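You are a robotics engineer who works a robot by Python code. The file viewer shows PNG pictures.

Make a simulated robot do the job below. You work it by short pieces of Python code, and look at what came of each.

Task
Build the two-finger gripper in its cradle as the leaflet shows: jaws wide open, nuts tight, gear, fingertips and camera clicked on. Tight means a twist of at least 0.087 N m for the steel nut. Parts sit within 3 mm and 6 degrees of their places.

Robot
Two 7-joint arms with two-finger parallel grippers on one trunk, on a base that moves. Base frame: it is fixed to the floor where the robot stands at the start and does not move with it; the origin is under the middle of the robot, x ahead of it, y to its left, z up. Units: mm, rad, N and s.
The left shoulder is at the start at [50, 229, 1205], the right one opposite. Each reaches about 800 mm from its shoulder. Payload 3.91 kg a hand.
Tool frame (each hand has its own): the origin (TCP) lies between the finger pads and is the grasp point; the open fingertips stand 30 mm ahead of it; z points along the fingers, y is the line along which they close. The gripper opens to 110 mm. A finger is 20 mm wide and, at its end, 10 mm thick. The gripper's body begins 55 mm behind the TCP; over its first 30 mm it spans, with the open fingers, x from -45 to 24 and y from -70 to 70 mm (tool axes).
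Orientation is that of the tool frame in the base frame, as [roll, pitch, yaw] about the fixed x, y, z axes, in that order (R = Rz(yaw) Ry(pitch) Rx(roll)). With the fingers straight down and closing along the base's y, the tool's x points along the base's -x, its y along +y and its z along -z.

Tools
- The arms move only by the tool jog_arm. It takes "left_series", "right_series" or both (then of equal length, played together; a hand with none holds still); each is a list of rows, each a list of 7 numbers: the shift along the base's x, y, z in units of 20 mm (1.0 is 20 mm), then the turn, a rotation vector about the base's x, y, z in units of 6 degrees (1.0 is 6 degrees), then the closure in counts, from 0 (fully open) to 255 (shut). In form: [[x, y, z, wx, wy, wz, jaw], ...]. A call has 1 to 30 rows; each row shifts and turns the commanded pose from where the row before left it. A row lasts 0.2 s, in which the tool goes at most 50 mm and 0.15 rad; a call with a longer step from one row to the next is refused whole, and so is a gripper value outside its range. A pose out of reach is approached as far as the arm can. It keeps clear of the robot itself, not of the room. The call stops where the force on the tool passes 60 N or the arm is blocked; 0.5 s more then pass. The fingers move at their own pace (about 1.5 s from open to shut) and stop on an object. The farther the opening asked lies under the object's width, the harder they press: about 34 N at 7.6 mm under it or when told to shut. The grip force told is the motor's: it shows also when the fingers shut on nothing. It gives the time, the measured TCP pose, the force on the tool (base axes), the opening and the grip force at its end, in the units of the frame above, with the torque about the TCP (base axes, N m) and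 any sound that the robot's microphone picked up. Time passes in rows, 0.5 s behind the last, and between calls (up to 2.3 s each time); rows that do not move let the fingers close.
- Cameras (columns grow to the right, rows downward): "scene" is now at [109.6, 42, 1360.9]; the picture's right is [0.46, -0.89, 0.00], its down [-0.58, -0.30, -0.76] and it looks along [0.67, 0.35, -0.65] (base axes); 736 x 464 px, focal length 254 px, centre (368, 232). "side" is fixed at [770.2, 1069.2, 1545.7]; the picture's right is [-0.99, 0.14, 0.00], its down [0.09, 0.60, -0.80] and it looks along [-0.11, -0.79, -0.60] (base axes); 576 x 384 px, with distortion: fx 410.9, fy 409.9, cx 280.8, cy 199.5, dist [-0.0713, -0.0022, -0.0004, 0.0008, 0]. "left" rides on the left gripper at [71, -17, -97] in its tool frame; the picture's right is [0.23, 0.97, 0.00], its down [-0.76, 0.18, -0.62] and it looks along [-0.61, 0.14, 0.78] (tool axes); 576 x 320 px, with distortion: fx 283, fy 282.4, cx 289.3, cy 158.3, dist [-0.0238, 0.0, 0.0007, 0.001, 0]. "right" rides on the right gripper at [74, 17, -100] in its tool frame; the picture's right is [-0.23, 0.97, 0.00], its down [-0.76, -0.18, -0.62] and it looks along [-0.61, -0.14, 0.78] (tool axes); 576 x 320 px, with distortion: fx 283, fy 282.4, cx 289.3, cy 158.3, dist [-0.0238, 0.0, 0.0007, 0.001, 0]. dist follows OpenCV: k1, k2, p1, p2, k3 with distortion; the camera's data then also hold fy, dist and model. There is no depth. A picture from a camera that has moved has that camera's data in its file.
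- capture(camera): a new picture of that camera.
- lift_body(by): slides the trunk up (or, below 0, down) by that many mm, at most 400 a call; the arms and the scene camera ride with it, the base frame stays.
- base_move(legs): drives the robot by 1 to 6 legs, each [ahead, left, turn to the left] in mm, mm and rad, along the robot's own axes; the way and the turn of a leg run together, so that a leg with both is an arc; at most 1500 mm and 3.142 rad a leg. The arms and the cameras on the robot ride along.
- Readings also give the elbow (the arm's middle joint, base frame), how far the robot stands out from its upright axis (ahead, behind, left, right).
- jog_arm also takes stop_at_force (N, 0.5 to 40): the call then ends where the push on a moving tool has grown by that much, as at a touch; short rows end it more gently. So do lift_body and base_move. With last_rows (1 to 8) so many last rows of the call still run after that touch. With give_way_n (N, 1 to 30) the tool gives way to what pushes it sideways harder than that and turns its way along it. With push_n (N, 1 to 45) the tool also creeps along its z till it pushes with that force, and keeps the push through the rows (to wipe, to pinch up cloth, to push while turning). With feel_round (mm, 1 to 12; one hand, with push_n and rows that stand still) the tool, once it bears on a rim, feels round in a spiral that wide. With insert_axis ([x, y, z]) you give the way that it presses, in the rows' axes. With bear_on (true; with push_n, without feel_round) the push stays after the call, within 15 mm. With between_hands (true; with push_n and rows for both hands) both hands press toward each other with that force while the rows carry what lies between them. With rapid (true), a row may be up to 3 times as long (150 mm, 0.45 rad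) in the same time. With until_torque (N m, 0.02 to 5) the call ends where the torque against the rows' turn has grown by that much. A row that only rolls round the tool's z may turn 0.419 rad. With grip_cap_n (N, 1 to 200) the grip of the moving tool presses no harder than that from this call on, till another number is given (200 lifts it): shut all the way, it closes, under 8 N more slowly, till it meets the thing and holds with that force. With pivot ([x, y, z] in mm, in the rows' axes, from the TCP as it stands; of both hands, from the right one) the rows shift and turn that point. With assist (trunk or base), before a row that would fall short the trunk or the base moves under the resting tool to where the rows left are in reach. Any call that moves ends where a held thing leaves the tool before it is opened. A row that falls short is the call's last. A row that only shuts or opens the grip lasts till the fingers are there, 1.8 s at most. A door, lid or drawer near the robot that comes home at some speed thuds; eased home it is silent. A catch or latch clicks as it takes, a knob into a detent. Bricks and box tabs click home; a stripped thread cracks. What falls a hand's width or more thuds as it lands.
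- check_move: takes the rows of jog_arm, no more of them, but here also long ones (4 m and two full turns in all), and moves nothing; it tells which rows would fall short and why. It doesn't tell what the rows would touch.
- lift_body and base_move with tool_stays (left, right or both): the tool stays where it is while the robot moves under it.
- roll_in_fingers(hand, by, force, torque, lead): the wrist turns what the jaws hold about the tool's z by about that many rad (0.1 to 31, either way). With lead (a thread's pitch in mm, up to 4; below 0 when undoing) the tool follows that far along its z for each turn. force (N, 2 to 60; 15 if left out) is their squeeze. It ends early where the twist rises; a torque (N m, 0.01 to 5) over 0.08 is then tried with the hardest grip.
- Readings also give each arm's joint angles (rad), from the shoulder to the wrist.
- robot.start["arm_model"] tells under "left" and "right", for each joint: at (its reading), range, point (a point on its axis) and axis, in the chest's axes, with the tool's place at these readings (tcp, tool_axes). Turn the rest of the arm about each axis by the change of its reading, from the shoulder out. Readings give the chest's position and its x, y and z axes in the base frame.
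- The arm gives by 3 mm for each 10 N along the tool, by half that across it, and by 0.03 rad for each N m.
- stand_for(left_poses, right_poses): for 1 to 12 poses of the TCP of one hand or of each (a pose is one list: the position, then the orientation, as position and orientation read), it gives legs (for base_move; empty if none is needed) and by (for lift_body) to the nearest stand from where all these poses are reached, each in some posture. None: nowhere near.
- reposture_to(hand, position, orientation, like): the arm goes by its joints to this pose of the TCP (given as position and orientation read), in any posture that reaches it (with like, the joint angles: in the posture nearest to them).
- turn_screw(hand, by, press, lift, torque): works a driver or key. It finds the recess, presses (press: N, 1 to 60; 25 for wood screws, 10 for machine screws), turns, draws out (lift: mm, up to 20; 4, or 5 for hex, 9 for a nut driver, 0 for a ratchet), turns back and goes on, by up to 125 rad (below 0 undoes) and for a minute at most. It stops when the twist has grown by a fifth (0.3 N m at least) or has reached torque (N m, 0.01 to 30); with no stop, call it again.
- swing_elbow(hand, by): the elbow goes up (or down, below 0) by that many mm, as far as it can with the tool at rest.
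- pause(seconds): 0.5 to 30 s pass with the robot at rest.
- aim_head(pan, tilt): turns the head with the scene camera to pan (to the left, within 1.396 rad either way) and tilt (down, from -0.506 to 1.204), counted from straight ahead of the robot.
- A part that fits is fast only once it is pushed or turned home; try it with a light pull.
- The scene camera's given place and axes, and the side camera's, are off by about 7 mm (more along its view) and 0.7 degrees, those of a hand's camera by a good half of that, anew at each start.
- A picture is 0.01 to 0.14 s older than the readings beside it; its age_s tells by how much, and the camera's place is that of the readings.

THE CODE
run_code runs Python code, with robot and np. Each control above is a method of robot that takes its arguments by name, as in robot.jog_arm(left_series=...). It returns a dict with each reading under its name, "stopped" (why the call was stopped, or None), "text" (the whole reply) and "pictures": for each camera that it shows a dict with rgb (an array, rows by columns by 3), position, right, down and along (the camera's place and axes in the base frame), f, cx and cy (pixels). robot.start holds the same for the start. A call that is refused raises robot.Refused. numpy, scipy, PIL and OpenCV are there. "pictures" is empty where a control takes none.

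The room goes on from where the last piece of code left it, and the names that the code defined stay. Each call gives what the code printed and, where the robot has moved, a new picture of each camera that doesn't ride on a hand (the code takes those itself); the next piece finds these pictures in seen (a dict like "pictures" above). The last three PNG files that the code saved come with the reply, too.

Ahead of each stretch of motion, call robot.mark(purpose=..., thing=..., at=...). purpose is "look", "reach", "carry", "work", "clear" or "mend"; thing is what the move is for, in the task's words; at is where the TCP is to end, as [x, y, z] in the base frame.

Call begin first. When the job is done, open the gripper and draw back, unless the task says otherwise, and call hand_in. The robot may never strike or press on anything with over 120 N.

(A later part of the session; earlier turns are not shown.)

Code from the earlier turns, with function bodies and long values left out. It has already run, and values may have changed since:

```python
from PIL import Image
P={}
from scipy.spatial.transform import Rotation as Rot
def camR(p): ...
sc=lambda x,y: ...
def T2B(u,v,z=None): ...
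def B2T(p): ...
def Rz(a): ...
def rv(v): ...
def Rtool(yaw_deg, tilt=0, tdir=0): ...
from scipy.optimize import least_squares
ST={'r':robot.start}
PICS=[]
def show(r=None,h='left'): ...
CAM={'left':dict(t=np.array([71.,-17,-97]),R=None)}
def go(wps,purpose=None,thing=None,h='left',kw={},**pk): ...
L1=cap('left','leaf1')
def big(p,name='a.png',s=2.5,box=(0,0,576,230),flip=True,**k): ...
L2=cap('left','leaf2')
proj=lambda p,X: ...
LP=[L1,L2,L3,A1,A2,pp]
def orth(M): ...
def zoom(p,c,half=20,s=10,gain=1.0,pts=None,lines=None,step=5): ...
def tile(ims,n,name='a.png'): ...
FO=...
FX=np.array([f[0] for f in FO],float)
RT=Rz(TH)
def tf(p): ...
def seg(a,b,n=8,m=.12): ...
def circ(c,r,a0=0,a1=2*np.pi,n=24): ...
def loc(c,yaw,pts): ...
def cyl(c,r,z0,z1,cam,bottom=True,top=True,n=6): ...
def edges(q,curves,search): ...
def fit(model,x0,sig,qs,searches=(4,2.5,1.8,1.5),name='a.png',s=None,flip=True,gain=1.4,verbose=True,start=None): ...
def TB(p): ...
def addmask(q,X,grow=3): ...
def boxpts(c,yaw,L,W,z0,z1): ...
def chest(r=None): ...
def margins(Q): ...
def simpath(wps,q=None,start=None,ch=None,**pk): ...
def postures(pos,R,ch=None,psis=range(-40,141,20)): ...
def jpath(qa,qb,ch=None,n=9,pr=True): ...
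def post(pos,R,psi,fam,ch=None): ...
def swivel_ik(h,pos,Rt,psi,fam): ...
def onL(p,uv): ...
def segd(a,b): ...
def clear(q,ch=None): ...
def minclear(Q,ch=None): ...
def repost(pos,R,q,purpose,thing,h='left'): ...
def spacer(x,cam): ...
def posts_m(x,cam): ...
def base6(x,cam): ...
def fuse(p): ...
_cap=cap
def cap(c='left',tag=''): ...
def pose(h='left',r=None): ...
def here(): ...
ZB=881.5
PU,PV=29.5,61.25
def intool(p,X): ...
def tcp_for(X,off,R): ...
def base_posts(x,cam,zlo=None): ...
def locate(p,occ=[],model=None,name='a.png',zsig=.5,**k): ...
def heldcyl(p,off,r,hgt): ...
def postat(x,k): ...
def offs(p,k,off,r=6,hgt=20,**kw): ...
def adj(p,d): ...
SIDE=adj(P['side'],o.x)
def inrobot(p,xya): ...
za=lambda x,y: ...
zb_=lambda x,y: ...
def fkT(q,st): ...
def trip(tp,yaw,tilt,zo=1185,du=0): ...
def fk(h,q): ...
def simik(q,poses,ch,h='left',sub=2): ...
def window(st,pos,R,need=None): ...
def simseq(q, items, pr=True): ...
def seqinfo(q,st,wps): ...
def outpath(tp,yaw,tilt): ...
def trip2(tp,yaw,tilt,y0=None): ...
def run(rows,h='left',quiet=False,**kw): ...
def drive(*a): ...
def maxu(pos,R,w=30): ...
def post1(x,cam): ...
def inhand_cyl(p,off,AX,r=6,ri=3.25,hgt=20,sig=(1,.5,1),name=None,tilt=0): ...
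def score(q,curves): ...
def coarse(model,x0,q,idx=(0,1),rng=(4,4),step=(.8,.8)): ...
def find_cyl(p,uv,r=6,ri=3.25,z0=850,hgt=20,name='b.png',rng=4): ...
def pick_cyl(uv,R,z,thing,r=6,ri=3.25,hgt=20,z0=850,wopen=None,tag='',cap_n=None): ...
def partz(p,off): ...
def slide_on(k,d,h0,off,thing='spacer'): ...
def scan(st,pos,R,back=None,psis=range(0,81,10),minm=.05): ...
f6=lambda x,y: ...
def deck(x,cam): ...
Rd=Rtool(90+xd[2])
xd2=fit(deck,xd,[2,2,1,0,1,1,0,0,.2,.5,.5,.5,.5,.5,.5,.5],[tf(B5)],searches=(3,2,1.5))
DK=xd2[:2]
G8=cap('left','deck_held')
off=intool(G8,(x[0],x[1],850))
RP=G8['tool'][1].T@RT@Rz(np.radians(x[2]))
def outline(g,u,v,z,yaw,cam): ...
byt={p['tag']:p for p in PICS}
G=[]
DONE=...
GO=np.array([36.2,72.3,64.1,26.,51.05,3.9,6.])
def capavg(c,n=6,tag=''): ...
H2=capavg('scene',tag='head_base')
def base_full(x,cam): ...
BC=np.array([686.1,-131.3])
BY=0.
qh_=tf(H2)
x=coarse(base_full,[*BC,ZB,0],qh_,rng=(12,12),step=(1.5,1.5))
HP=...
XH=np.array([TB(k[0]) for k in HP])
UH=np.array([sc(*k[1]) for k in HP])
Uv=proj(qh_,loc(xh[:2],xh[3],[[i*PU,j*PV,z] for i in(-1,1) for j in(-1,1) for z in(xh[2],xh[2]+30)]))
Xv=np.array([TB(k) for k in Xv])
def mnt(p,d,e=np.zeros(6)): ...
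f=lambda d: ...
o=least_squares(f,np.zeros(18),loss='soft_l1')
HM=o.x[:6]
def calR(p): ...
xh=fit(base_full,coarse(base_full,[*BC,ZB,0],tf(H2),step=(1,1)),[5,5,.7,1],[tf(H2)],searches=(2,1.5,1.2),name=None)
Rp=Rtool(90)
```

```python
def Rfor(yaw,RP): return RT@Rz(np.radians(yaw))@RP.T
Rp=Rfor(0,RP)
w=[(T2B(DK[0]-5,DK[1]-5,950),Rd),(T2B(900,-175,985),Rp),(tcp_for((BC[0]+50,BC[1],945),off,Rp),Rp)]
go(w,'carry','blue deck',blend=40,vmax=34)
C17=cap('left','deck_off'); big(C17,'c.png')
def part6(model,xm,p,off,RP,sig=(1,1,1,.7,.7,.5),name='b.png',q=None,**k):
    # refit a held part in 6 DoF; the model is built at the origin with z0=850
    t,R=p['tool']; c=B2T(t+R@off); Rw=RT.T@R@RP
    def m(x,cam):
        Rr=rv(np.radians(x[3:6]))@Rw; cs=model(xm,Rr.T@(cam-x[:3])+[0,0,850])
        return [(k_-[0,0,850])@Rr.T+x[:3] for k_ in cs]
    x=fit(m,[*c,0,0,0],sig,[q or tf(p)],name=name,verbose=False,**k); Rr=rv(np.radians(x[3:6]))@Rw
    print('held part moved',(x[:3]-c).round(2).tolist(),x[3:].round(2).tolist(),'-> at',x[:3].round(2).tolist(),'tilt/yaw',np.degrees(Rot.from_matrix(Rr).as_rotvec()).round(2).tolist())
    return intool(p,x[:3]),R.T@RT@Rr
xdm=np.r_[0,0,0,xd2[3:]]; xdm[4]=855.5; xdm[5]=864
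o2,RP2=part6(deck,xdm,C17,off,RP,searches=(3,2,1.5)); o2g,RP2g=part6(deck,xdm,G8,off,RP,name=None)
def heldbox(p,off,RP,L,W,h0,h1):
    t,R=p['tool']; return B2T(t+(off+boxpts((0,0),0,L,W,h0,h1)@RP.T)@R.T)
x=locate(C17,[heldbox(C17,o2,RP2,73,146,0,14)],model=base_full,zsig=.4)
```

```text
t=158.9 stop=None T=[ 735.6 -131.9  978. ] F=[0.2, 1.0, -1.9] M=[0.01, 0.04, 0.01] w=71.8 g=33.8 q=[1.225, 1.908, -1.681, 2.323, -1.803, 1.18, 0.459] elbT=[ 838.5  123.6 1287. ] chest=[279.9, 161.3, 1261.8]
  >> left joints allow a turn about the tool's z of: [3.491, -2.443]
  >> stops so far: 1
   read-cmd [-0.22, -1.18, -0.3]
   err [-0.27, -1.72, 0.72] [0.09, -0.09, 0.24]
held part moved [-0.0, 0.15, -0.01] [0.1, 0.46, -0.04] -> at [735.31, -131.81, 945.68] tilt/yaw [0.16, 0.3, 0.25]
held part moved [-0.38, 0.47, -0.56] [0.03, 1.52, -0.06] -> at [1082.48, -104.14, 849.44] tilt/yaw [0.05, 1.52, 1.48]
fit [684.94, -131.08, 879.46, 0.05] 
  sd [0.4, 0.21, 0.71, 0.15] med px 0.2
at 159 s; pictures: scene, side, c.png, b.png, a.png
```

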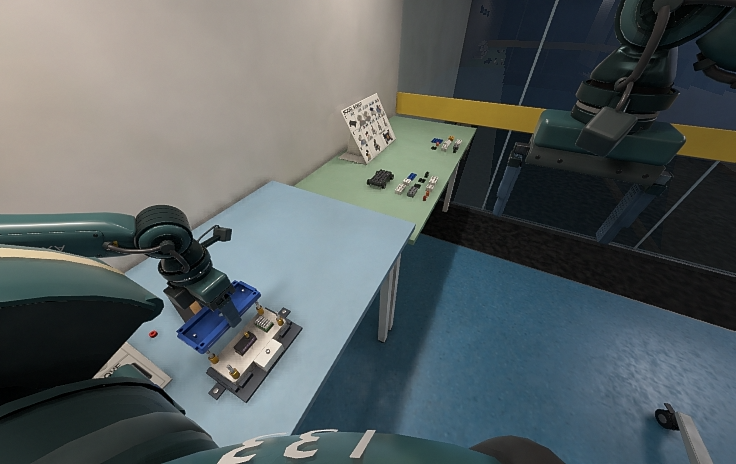

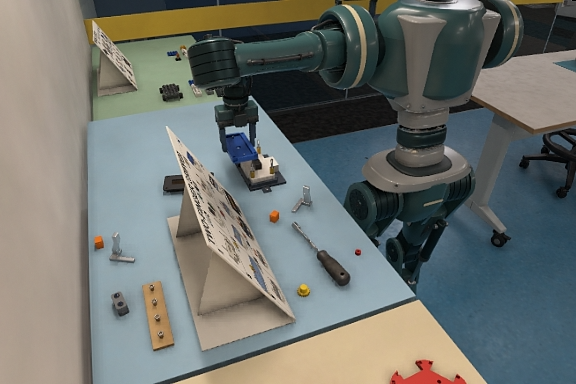

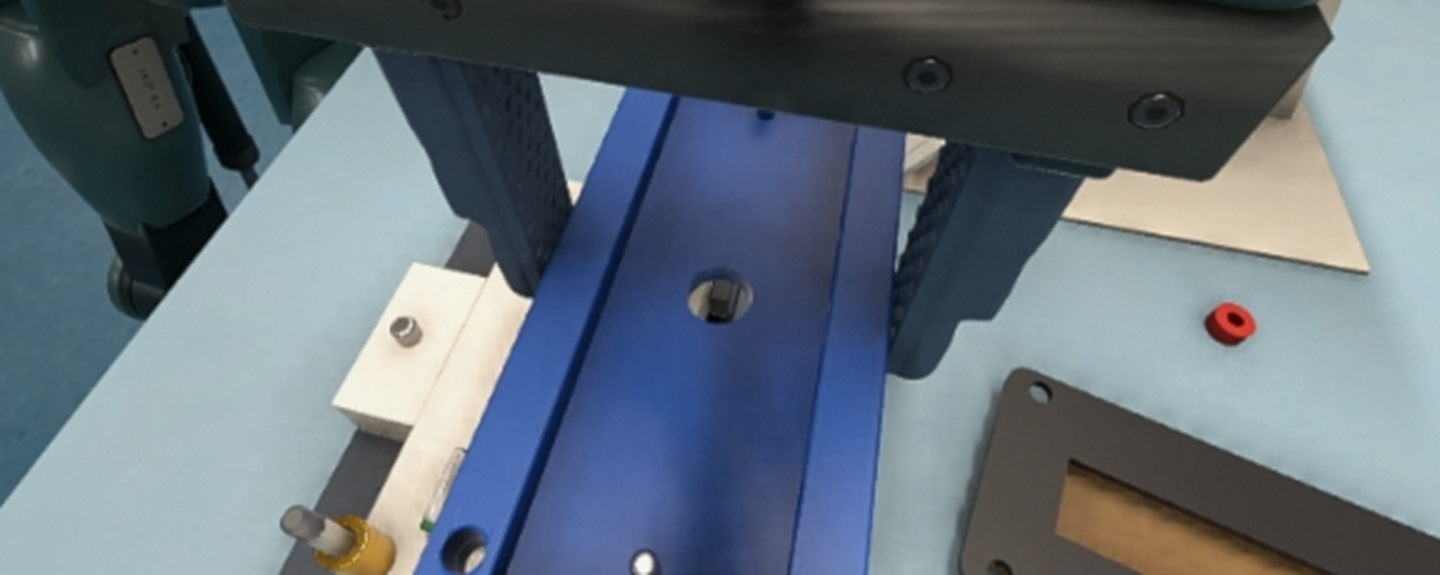

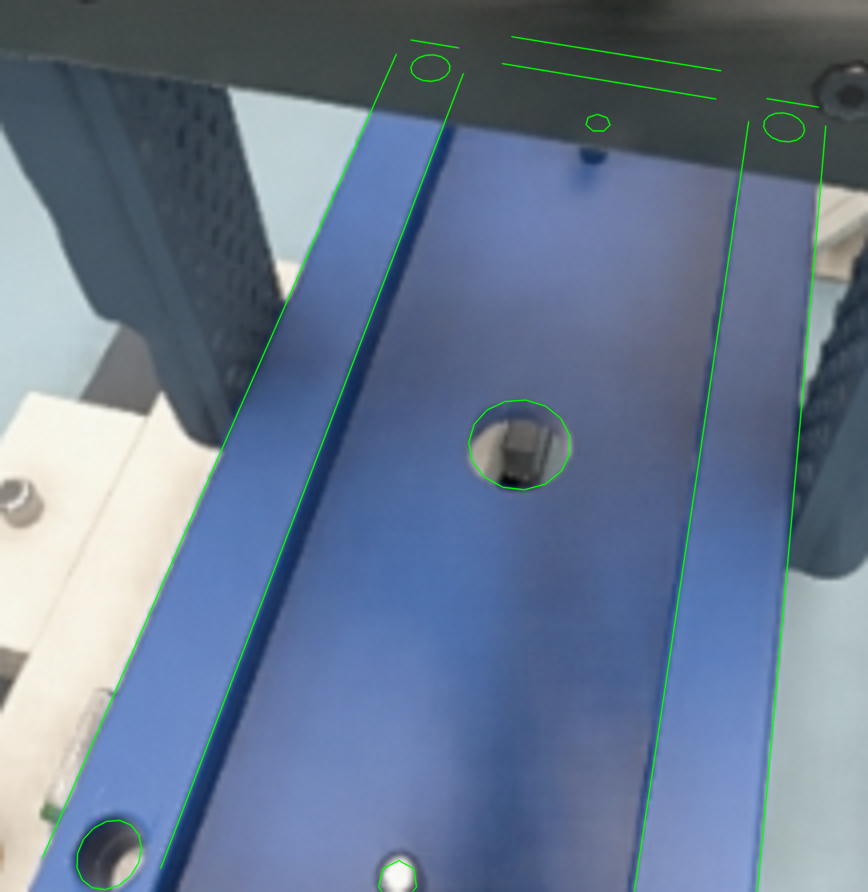

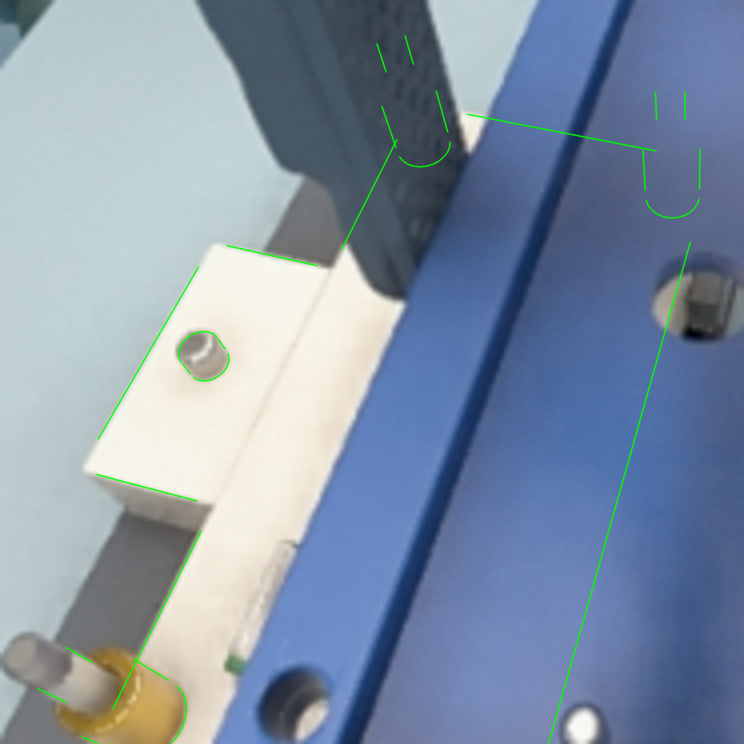

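```python
byt={p['tag']:p for p in PICS}
sets={'standA':(set(),None),'cradle1':(set(),'sv'),'cradle2':(set(),'sv'),'cradle3':(set(),'sv'),'cradle4':(set(),'sv'),'cradle5':(set(),'gr'),'cradle6':(set(),'gr'),'sp1_hover':(set(),'sp'),'sp1_b':(set(),'sp'),'after_sp1':({'FL'},None),
 'sp4_hover':({'FL'},'sp4'),'sp4_down':({'FL'},'sp4'),'sp4_down2':({'FL'},'sp4'),'sp3_over':({'FL','BL'},'sp'),'BR_on':({'FL','BL'},'sp'),'sp2_over':({'FL','BL','BR'},'sp'),'FR_down2':({'FL','BL','BR'},'sp'),'FR_down3':({'FL','BL','BR'},'sp'),'deck_off':({'FL','BL','BR','FR'},'dk')}
def gmodel(g,done,cam):
    pu,pv,rp,rs=g[:4]; out=[]
    for k,(i,j) in dict(FL=(-1,1),FR=(-1,-1),BL=(1,1),BR=(1,-1)).items():
        c=np.array([i*pu,j*pv,0])
        if k in done: out+=cyl(c,rs,0,20,cam,top=False,n=6)+cyl(c,rp,26,44,cam,top=False,bottom=False,n=6)
        else: out+=cyl(c,rp,0,44,cam,top=False,n=12)
    return out+outline(g[4:11],0,0,0,0,cam)
g0=np.r_[PU,PV,2.92,6,GO]; EB=[]
for tag,(done,occ) in sets.items():
    p=byt[tag]
    if tag=='standA': p.pop('d',None); fuse(p)
    q=tf(p); t=B2T(p['tool'][0])
    if occ=='sv': addmask(q,boxpts(t,90,40,20,max(882,t[2]-56),t[2]-18))
    if occ=='gr': addmask(q,boxpts(t,0,36,22,max(882,t[2]-52),t[2]-17))
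    if occ=='sp': addmask(q,heldcyl(p,np.array([1,0,39]),7,21))
    if occ=='sp4': addmask(q,heldcyl(p,np.array([5,0,43.6]),7,21))
    if occ=='dk': addmask(q,heldbox(p,o2,RP2,73,146,0,14))
    if occ not in('sv',) and tag!='standA': addmask(q,boxpts((686,-122),90,40,20,882,900),1)
    m=lambda x,cam:[loc(x[:2],x[3],k)+[0,0,x[2]] for k in gmodel(g0,done,Rz(-np.radians(x[3]))@(cam-x[:3]))]
    x=fit(m,[685.8,-131.7,ZB,0],[2,2,1,.3],[q],name=None,verbose=False)
    u,nn,w_=edges(q,m(x,q['position']),1.5); camb=Rz(-np.radians(x[3]))@(q['position']-x[:3])
    X0=np.vstack(gmodel(g0,done,camb)); dX=np.stack([(np.vstack(gmodel(g0+np.eye(11)[k]*.01,done,camb))-X0)/.01 for k in range(11)],-1); ok=w_>0
    EB.append(dict(p=p,X0=X0[ok],dX=dX[ok],u=u[ok],nn=nn[ok],w=w_[ok],x=x)); print(tag,ok.sum(),x.round(2).tolist())
```

```text
standA 246 [686.21, -130.52, 881.47, -0.02]
cradle1 139 [684.79, -131.74, 881.56, 0.18]
cradle2 165 [685.44, -132.98, 880.46, 0.29]
cradle3 162 [685.74, -131.89, 881.34, 0.23]
cradle4 146 [684.98, -131.62, 881.08, 0.28]
cradle5 137 [685.5, -132.06, 881.71, 0.33]
cradle6 146 [685.16, -132.14, 881.39, 0.08]
sp1_hover 188 [685.24, -132.36, 881.05, 0.03]
sp1_b 182 [685.03, -132.53, 881.18, 0.1]
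after_sp1 194 [685.87, -132.18, 881.13, -0.1]
sp4_hover 87 [686.29, -131.49, 881.46, -0.2]
sp4_down 85 [686.71, -132.18, 880.77, -0.1]
sp4_down2 76 [686.67, -131.43, 881.02, -0.05]
sp3_over 106 [685.7, -131.65, 881.24, -0.21]
BR_on 61 [685.78, -131.58, 881.38, -0.21]
sp2_over 161 [686.23, -131.16, 881.06, -0.12]
FR_down2 139 [686.04, -130.98, 881.56, 0.09]
FR_down3 75 [686.19, -131.95, 881.67, 0.1]
deck_off 90 [684.99, -131.11, 879.59, 0.08]
at 159 s; pictures: none, as the robot has not moved
```

```python
CAM0=dict(CAM['left']); nE=len(EB); nL_=len(LP)
K0=dict(f=283.,fy=282.4,cx=289.3,cy=158.3,dist=np.array(L1['dist']))
def pc(c,x):
    a=c[:,0]/c[:,2];b=c[:,1]/c[:,2];r2=a*a+b*b;D=K0['dist'];f=1+(D[0]+x[9]*.01)*r2; s=1+x[6]*.01
    return np.c_[K0['f']*s*(a*f+2*D[2]*a*b+D[3]*(r2+2*a*a))+K0['cx']+x[7],K0['fy']*s*(b*f+D[2]*(r2+2*b*b)+2*D[3]*a*b)+K0['cy']+x[8]]
FU=np.array([f_[1] for f_ in FO])
def resB(x,intr):
    t=CAM0['t']+x[:3]; Rm=rv(x[3:6]*.01)@CAM0['R']; g=x[10:21]; b=x[21:25]; out=[]
    for k,e in enumerate(EB):
        d=x[28+6*k:34+6*k]; tp,R=e['p']['tool']; R=rv(d[3:]*.001)@RT.T@R; c=RT.T@tp+d[:3]+R@t
        X=(e['X0']+e['dX']@g)@Rz(np.radians(b[3])).T+np.array([685.8,-131.7,ZB])+b[:3]
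        out.append(((pc((X-c)@(R@Rm),x)-e['u'])*e['nn']).sum(1)*e['w']/.45)
        out.append(d/np.array([.5,.5,.4,1.3,1.3,2.2]))
    X=FX.copy(); X[:,2]+=x[25]; X[:,0]*=1+x[26]/10; X[:,1]+=np.sign(X[:,1])*x[27]
    out+=[(pc((X-t)@Rm,x)-FU).ravel()/.35,x[25:28]/np.array([.6,.5,.8]),x[:3]/np.array([.6,.5,2]),x[3:6]/.2,x[6:10]/(np.array([1,2,2,1])*intr),g/.5]
    return np.concatenate(out)
for intr in(1e-3,1):
    o=least_squares(resB,np.zeros(28+6*nE),args=(intr,),loss='soft_l1',max_nfev=25); sd_=np.sqrt(np.diag(np.linalg.inv(o.jac.T@o.jac)))
    print('cost',round(o.cost,1)); print(o.x[:10].round(2).tolist(),'\n',sd_[:10].round(2).tolist()); print('geom',(g0+o.x[10:21]).round(2).tolist(),'base',o.x[21:25].round(2).tolist(),'finger',o.x[25:28].round(2).tolist())
    if intr<1: XB1=o.x.copy()
    else: XB2=o.x.copy()
print(o.x[28:].reshape(-1,6).round(1))
```

```text
cost 14796.8
[-7.54, -30.56, 29.34, -1.48, 0.31, -38.74, 0.0, 0.0, -0.0, 0.0] 
 [8.45, 7.99, 74.32, 0.24, 0.25, 11.7, 0.0, 0.01, 0.0, 0.0]
geom [29.94, 61.9, 2.97, 6.18, 36.64, 73.0, 64.72, 26.32, 51.58, 3.86, 6.92] base [-2.56, 3.69, -32.29, 22.41] finger [24.46, -5.3, 3.41]
cost 19059.5
[-23.04, -39.82, 18.56, -6.08, -1.49, -42.6, -11.02, -14.27, 20.06, -3.52] 
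 [7.01, 9.02, 17.64, 0.35, 0.54, 3.07, 0.62, 0.96, 1.89, 0.13]
geom [33.81, 74.02, 3.33, 7.9, 41.19, 87.23, 74.15, 31.22, 59.01, 4.82, 6.39] base [-0.18, 0.71, -41.11, 24.97] finger [2.55, -4.52, 8.54]
[[  71.9 -117.2  101.4  -88.   -13.6   45.8]
 [ -16.     6.4    4.2    2.8    3.4    2.3]
 [ -12.7    6.3   -1.9    1.5    3.9   -1.7]
 [ -11.3    5.2   -3.8    2.4    3.    -0.2]
 [  -8.3    4.3   -6.2    2.5    2.8    1.3]
 [  15.4   -0.1    4.3   -0.4    2.7   -0.5]
 [  19.3   -0.9   -0.1    1.7    3.6    8.1]
 [ -44.3   -7.2   -8.     2.6    9.1   -2.7]
 [ -42.7   -8.1   -8.8    2.     8.9   -3.3]
 [ -46.9   -6.8   -4.5    2.4    9.8   -5. ]
 [ -30.6   24.4   -1.2    3.7    1.6   -3.1]
 [ -31.4   25.2   -1.4    4.3    1.6   -4.2]
 [ -35.8   22.4  -10.     2.6   -0.2   -5.4]
 [  23.7   19.3    3.8    5.9   -2.3    0.3]
 [  26.    17.4    2.1    3.8   -1.     2.5]
 [  37.9   -9.    -6.3   -1.3   -5.7   -8.2]
 [  37.2  -10.3   -9.4   -1.2   -3.6   -8.2]
 [  34.2  -12.2  -13.4   -2.4   -2.8   -0.4]
 [  17.7   38.9    6.2    4.    -1.1   -7.7]]
at 159 s; pictures: none, as the robot has not moved
```

```python
import inspect, time
show()
p=cap('left','C18'); C18=p; big(p,'a.png',2.5,(0,0,576,320))
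Image.fromarray(seen['scene']['rgb']).resize((1472,928),Image.LANCZOS).save('b.png')
big(L2,'c.png',2.5,(0,0,576,320))
print(HM, GO, xdm, off, o2)
```

```text
t=158.9 stop=None T=[ 735.6 -131.9  978. ] F=[0.2, 1.0, -1.9] M=[0.01, 0.04, 0.01] w=71.8 g=33.8 q=[1.225, 1.908, -1.681, 2.323, -1.803, 1.18, 0.459] elbT=[ 838.5  123.6 1287. ] chest=[279.9, 161.3, 1261.8]
  >> left joints allow a turn about the tool's z of: [3.491, -2.443]
  >> stops so far: 1
[ 8.1  6.1 10.  -1.  -1.2  3.9] [36.2 72.3 64.1 26.  51.   3.9  6. ] [  0.    0.    0.  850.  855.5 864.   29.5  61.2   3.3  36.   23.8  67.2  56.6   7.   65.1  72.2] [ 1.1 -0.1 32.3] [ 0.9 -0.1 32.3]
at 159 s; pictures: a.png, b.png, c.png
```

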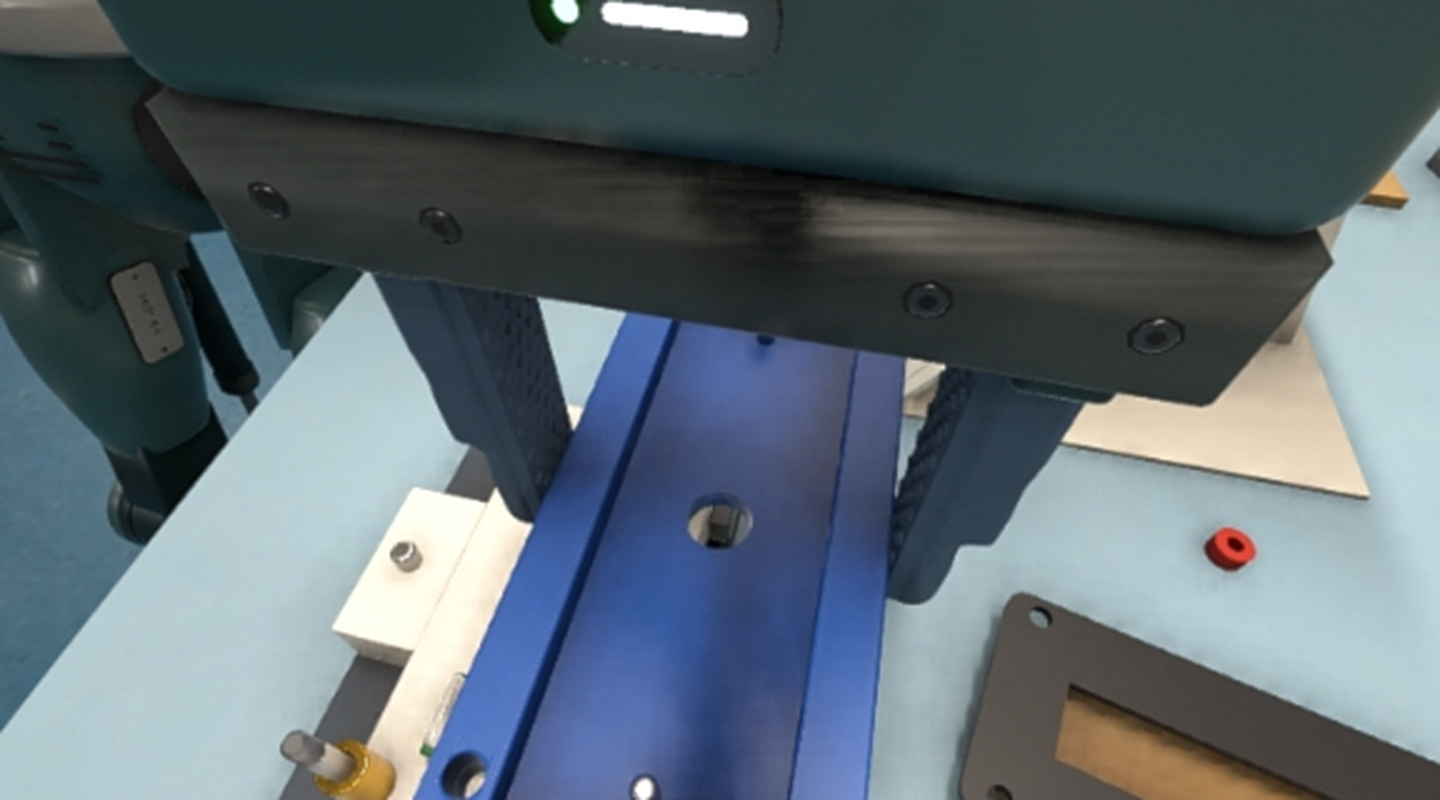

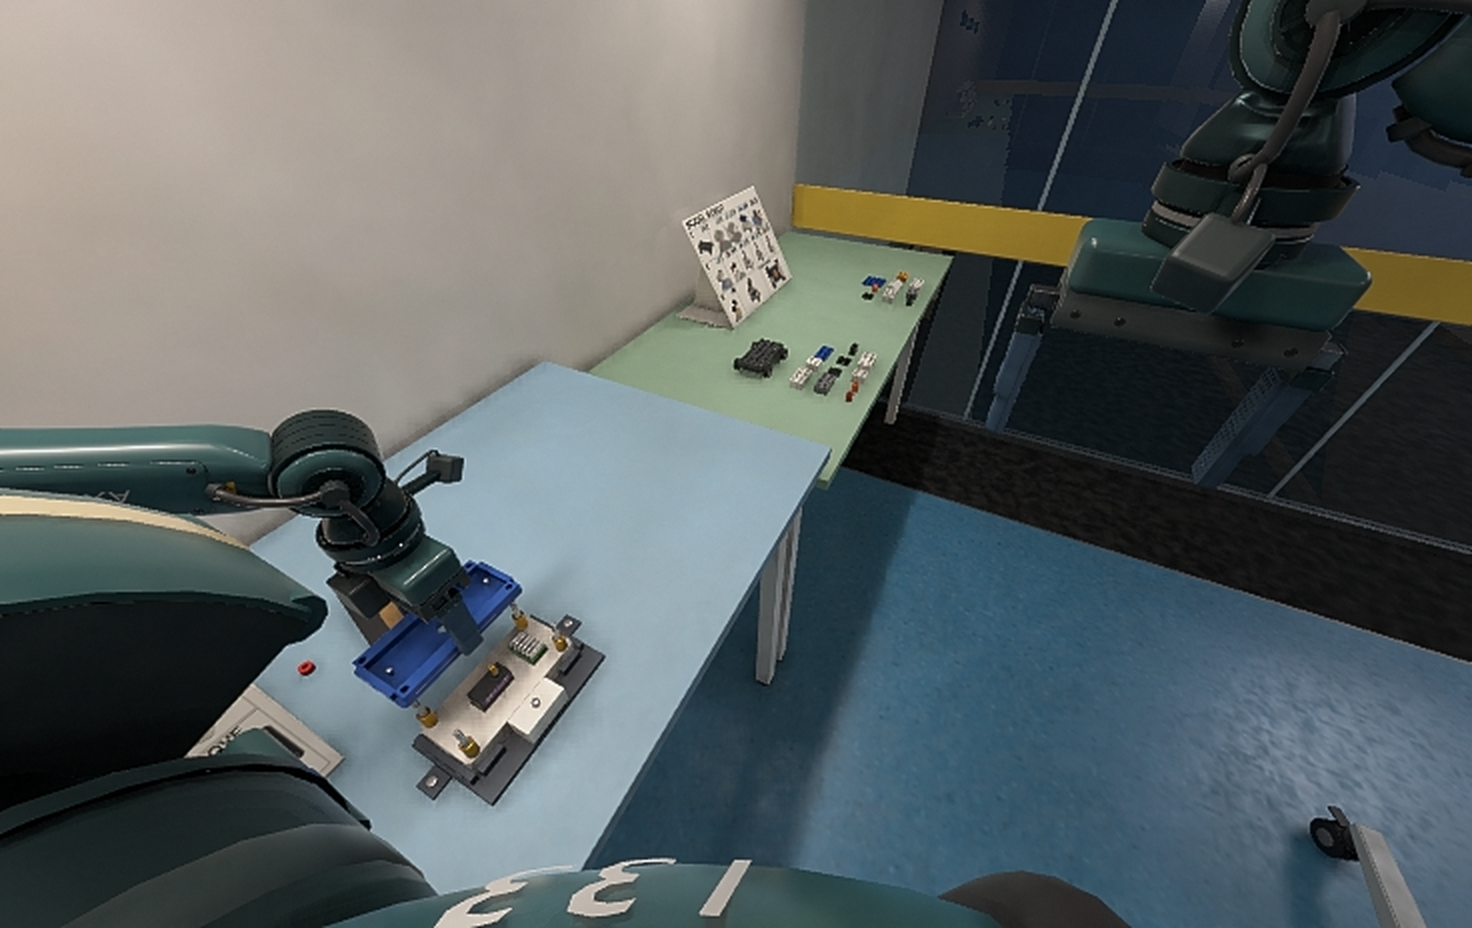

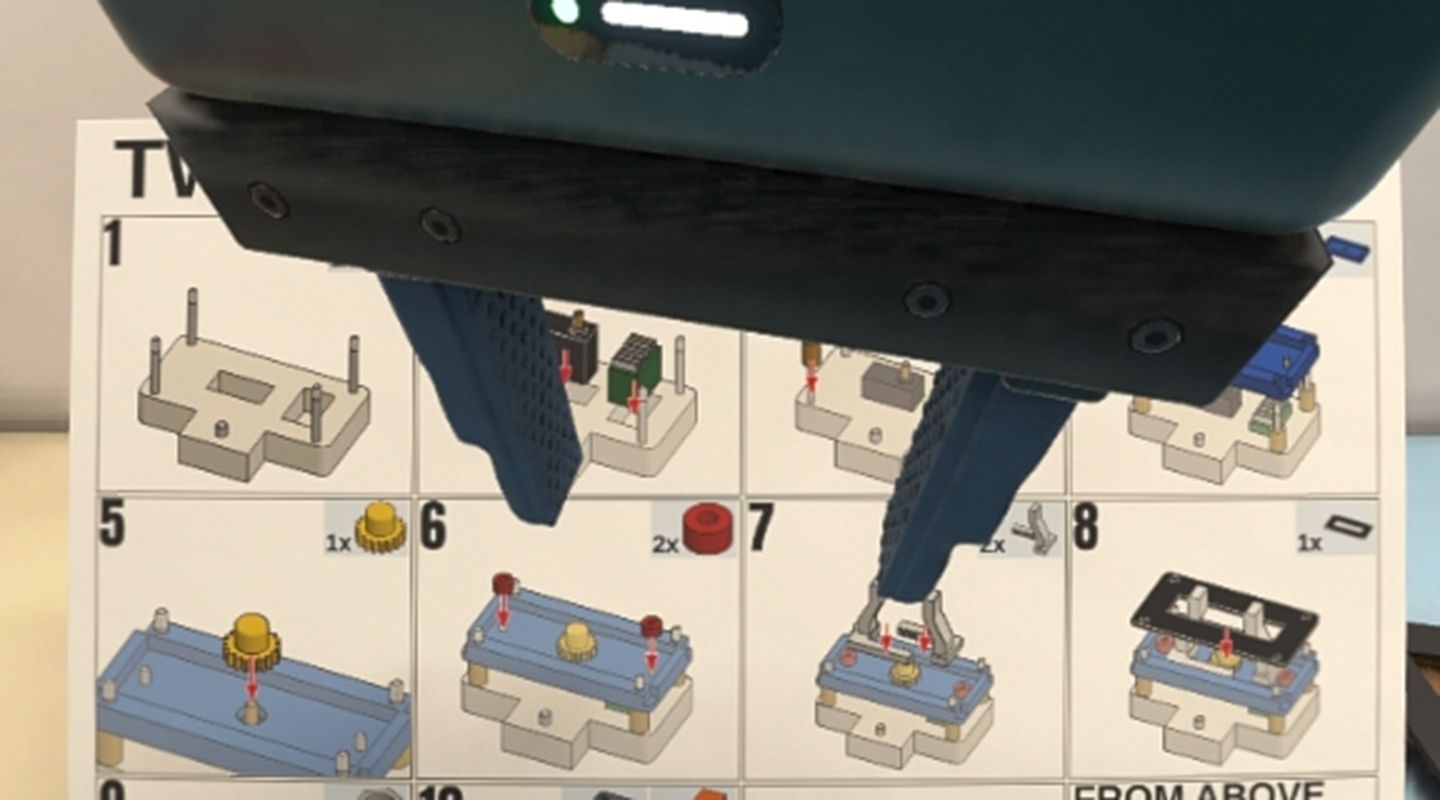

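```python
o3,RP3=part6(deck,xdm,C18,o2,RP2,name='b.png')
print(o3, np.degrees(Rot.from_matrix(RP3@RP.T).as_rotvec()))
occ=[heldbox(C18,o3,RP3,73,146,0,14)]
def base_fr(x,cam):
    u,v,z,yaw=x; c=loc((u,v),yaw,[-PU,-PV,0])
    return cyl(c,6,z,z+20,cam,top=False,n=6)+cyl(c,2.92,z+24,z+43,cam,top=False,bottom=False,n=8)+[circ([c[0],c[1],z+20],6,n=16)]+outline(GO,*x[:4],cam)
x=locate(C18,occ,base_fr,name='a.png',zsig=.5)
print(BC,ZB,BY)
hs=capavg('scene',6,'H3'); qh3=tf(hs)
```

```text
held part moved [-0.03, 0.04, -0.04] [0.08, 0.24, -0.02] -> at [735.27, -131.77, 945.63] tilt/yaw [0.24, 0.53, 0.22]
[ 0.9 -0.  32.3] [-0.7 -0.2  0.1]
fit [684.86, -131.08, 879.4, 0.02] 
  sd [0.37, 0.19, 0.67, 0.13] med px 0.25
[ 686.1 -131.3] 881.5 0.0
at 159 s; pictures: b.png, a.png
```

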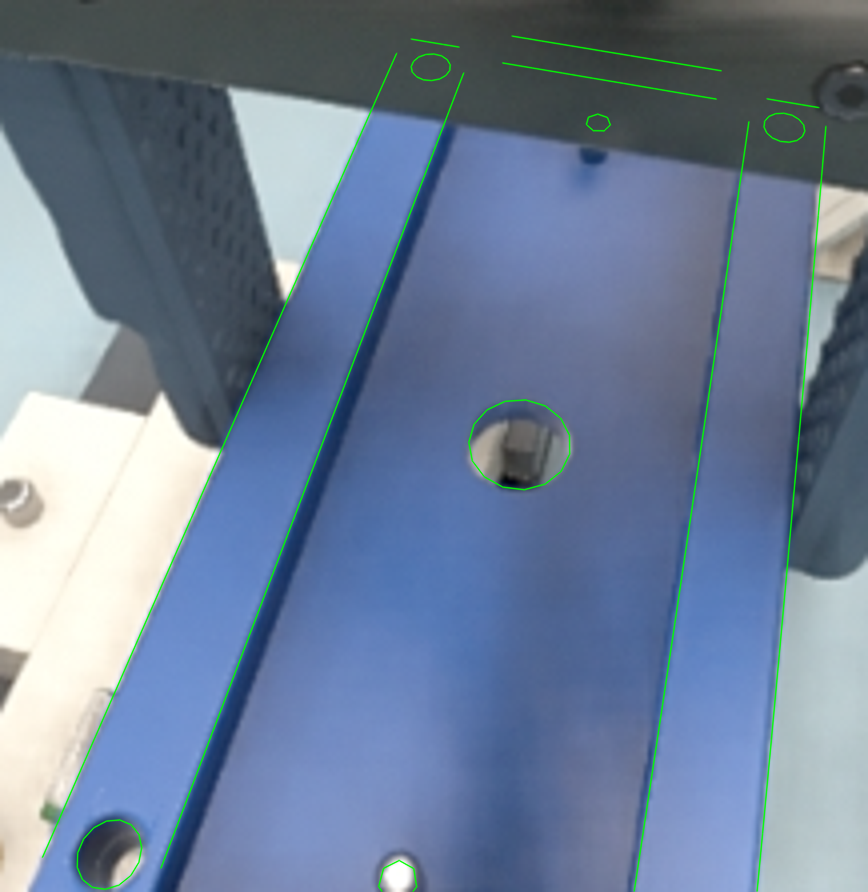

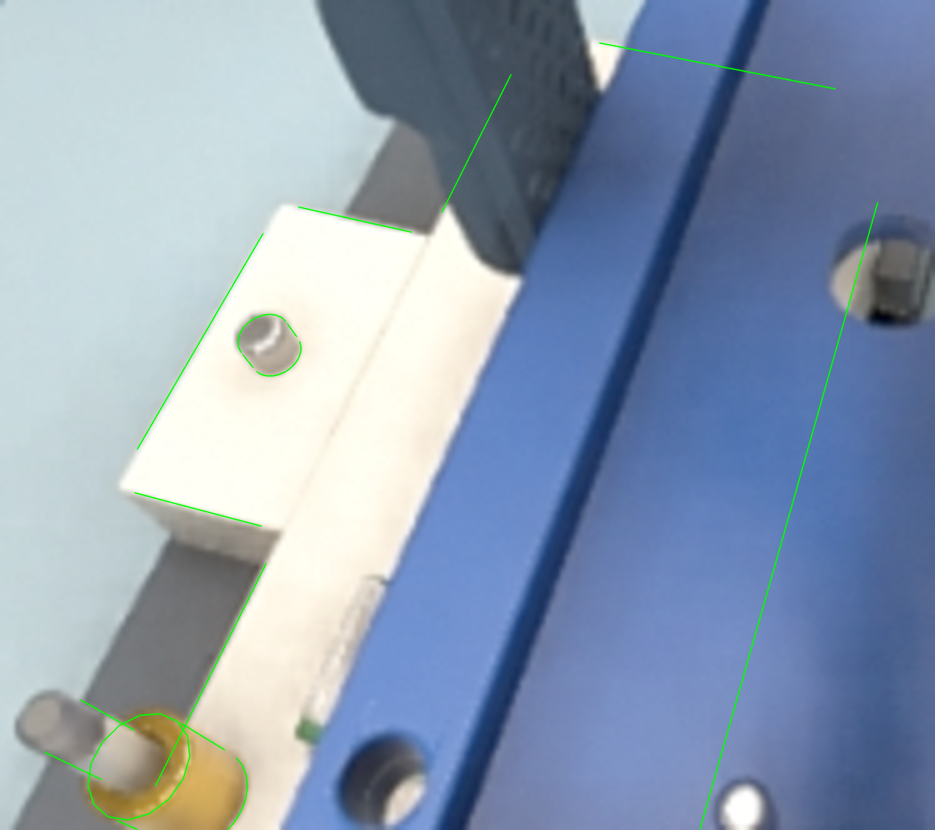

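```python
off=o3; RP=orth(RP3*.5+RP2*.5); Rp=Rfor(0,RP)
tgt=tcp_for((685.8,-131.3,931.5),off,Rp)
print(seqinfo(np.array(ST['r']['left_joint angles']),chest(),[(tgt+[0,0,8],Rp),(tgt,Rp),(tgt-[0,0,30],Rp)])[1])
go([(tcp_for((690,-131.3,940),off,Rp),Rp),(tgt,Rp)],'carry','deck',vmax=16,blend=8)
C19=cap('left','C19'); H4=capavg('scene',8,'H4')
o4,RP4=part6(deck,xdm,C19,off,RP,name='b.png')
big(C19,'a.png',2.5,(0,0,576,320))
qh4=tf(H4); c=proj(qh4,np.array([[686,-131,905.]]))[0]
Image.fromarray(zoom(qh4,c,(70,55),10,gain=1.3)).save('c.png')
```

```text
m(0.1, 4) e0 psi69 fore132 up132 oth98 dq0.10 [1.2, 1.7, -1.8]
t=160.5 stop=None T=[ 686.5 -130.9  963.6] F=[-0.1, -0.4, -1.0] M=[0.0, 0.03, -0.01] w=71.8 g=34.0 q=[1.182, 1.792, -1.71, 2.421, -1.93, 1.173, 0.693] elbT=[ 843.6   93.  1277.5] chest=[279.9, 161.3, 1261.8]
  >> left joints allow a turn about the tool's z of: [3.665, -2.269]
  >> stops so far: 1
   read-cmd [0.37, -0.77, -0.56]
   err [1.2, -0.61, -0.22] [0.06, 0.38, -0.15]
held part moved [-0.15, 0.23, -0.32] [-0.1, 0.62, 0.04] -> at [685.62, -131.43, 931.02] tilt/yaw [0.05, 0.98, -0.11]
box (176, 280, 316, 390) s 10
at 161 s; pictures: scene, side, b.png, a.png, c.png
```

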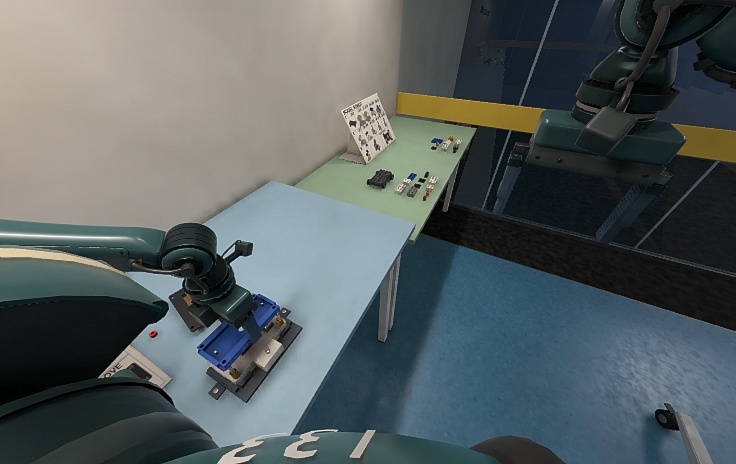

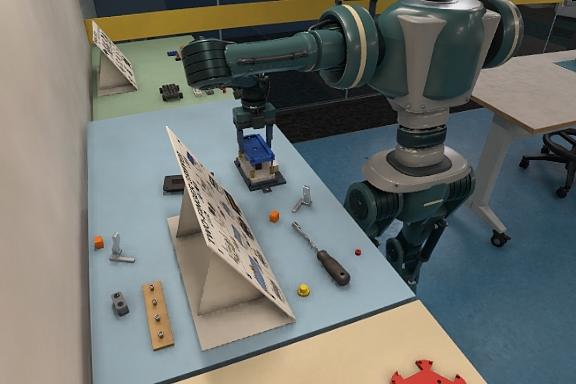

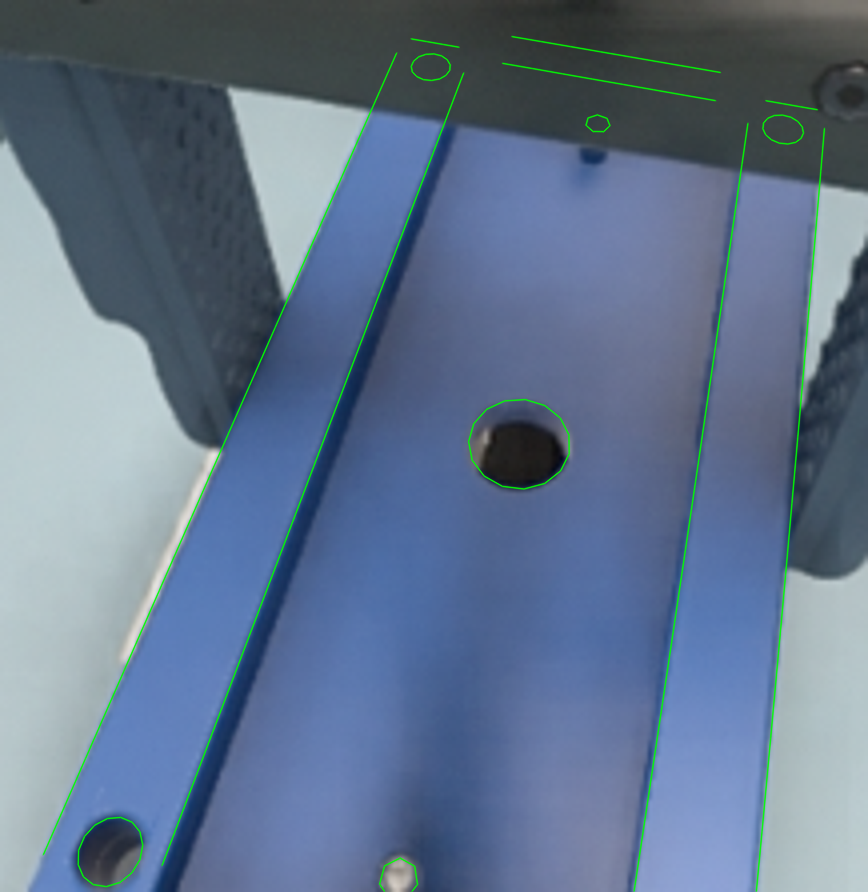

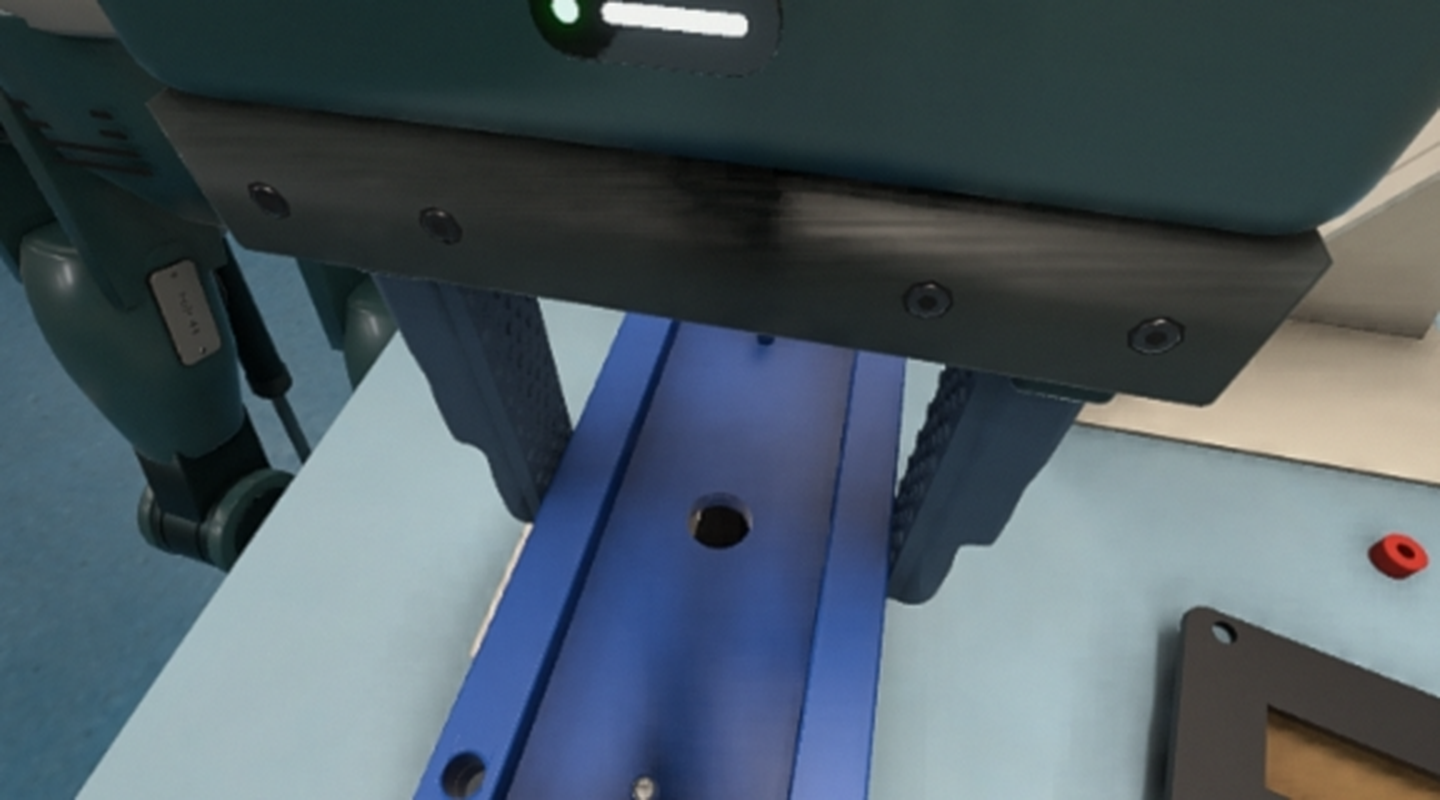

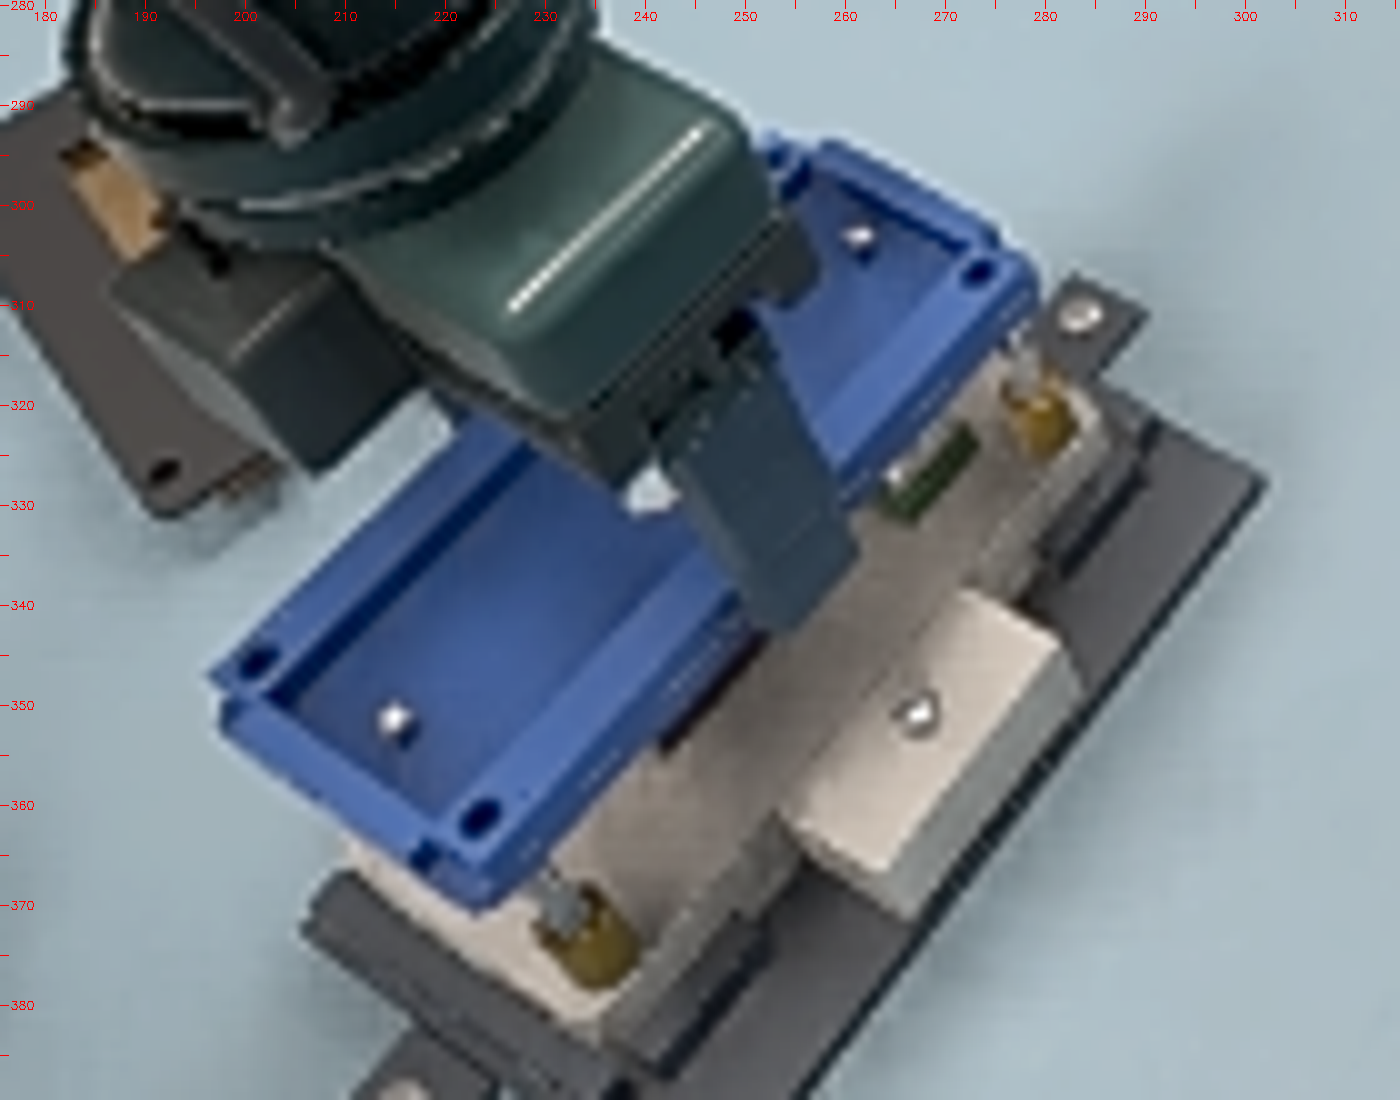

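```python
q=tf(C19)
cs=[circ([BC[0]-PU,BC[1]-PV,927],2.0,n=24),circ([BC[0]-PU,BC[1]-PV,926],2.95,n=24)]
c=proj(q,np.array([[BC[0]-PU,BC[1]-PV,930]]))[0]
a=zoom(q,c,(16,12),22,gain=1.6,lines=cs)[::-1,::-1]; a0=zoom(q,c,(16,12),22,gain=1.6)[::-1,::-1]
cs=outline(GO,*BC,ZB,0,q['position'])[:1]; c=proj(q,np.array([[BC[0]-64,BC[1],ZB]]))[0]
b=zoom(q,c,(32,32),11,lines=cs)[::-1,::-1]
tile([a,a0,b],2,'a.png')
qh=tf(H4); Dk=heldbox(C19,o4,RP4,73,146,0,14); 
qq=dict(qh); addmask(qq,Dk,1)
xb=fit(base_full,[*BC,ZB,0],[2,2,.3,.4],[qq],searches=(1.5,1.2,1.0),name='b.png')
qq=dict(qh); t,R=C19['tool']
addmask(qq,B2T(t+boxpts((0,0),0,50,150,-200,-50)@R.T),1); addmask(qq,B2T(t+boxpts((0,-42),0,22,16,-60,30)@R.T),1); addmask(qq,B2T(t+boxpts((0,42),0,22,16,-60,30)@R.T),1)
_=part6(deck,xdm,C19,o4,RP4,sig=(2,2,.3,.3,.3,.5),q=qq,name='c.png',searches=(1.5,1.2,1.0))
```

```text
box (363, -10, 395, 14) s 22
box (363, -10, 395, 14) s 22
box (340, 60, 404, 124) s 11
fit [686.81, -130.93, 881.53, 0.31] 
  sd [0.37, 0.31, 0.31, 0.37] med px 0.2
held part moved [0.9, 0.64, 0.03] [0.02, -0.24, 0.02] -> at [686.51, -130.79, 931.05] tilt/yaw [0.07, 0.74, -0.09]
at 161 s; pictures: a.png, b.png, c.png
```

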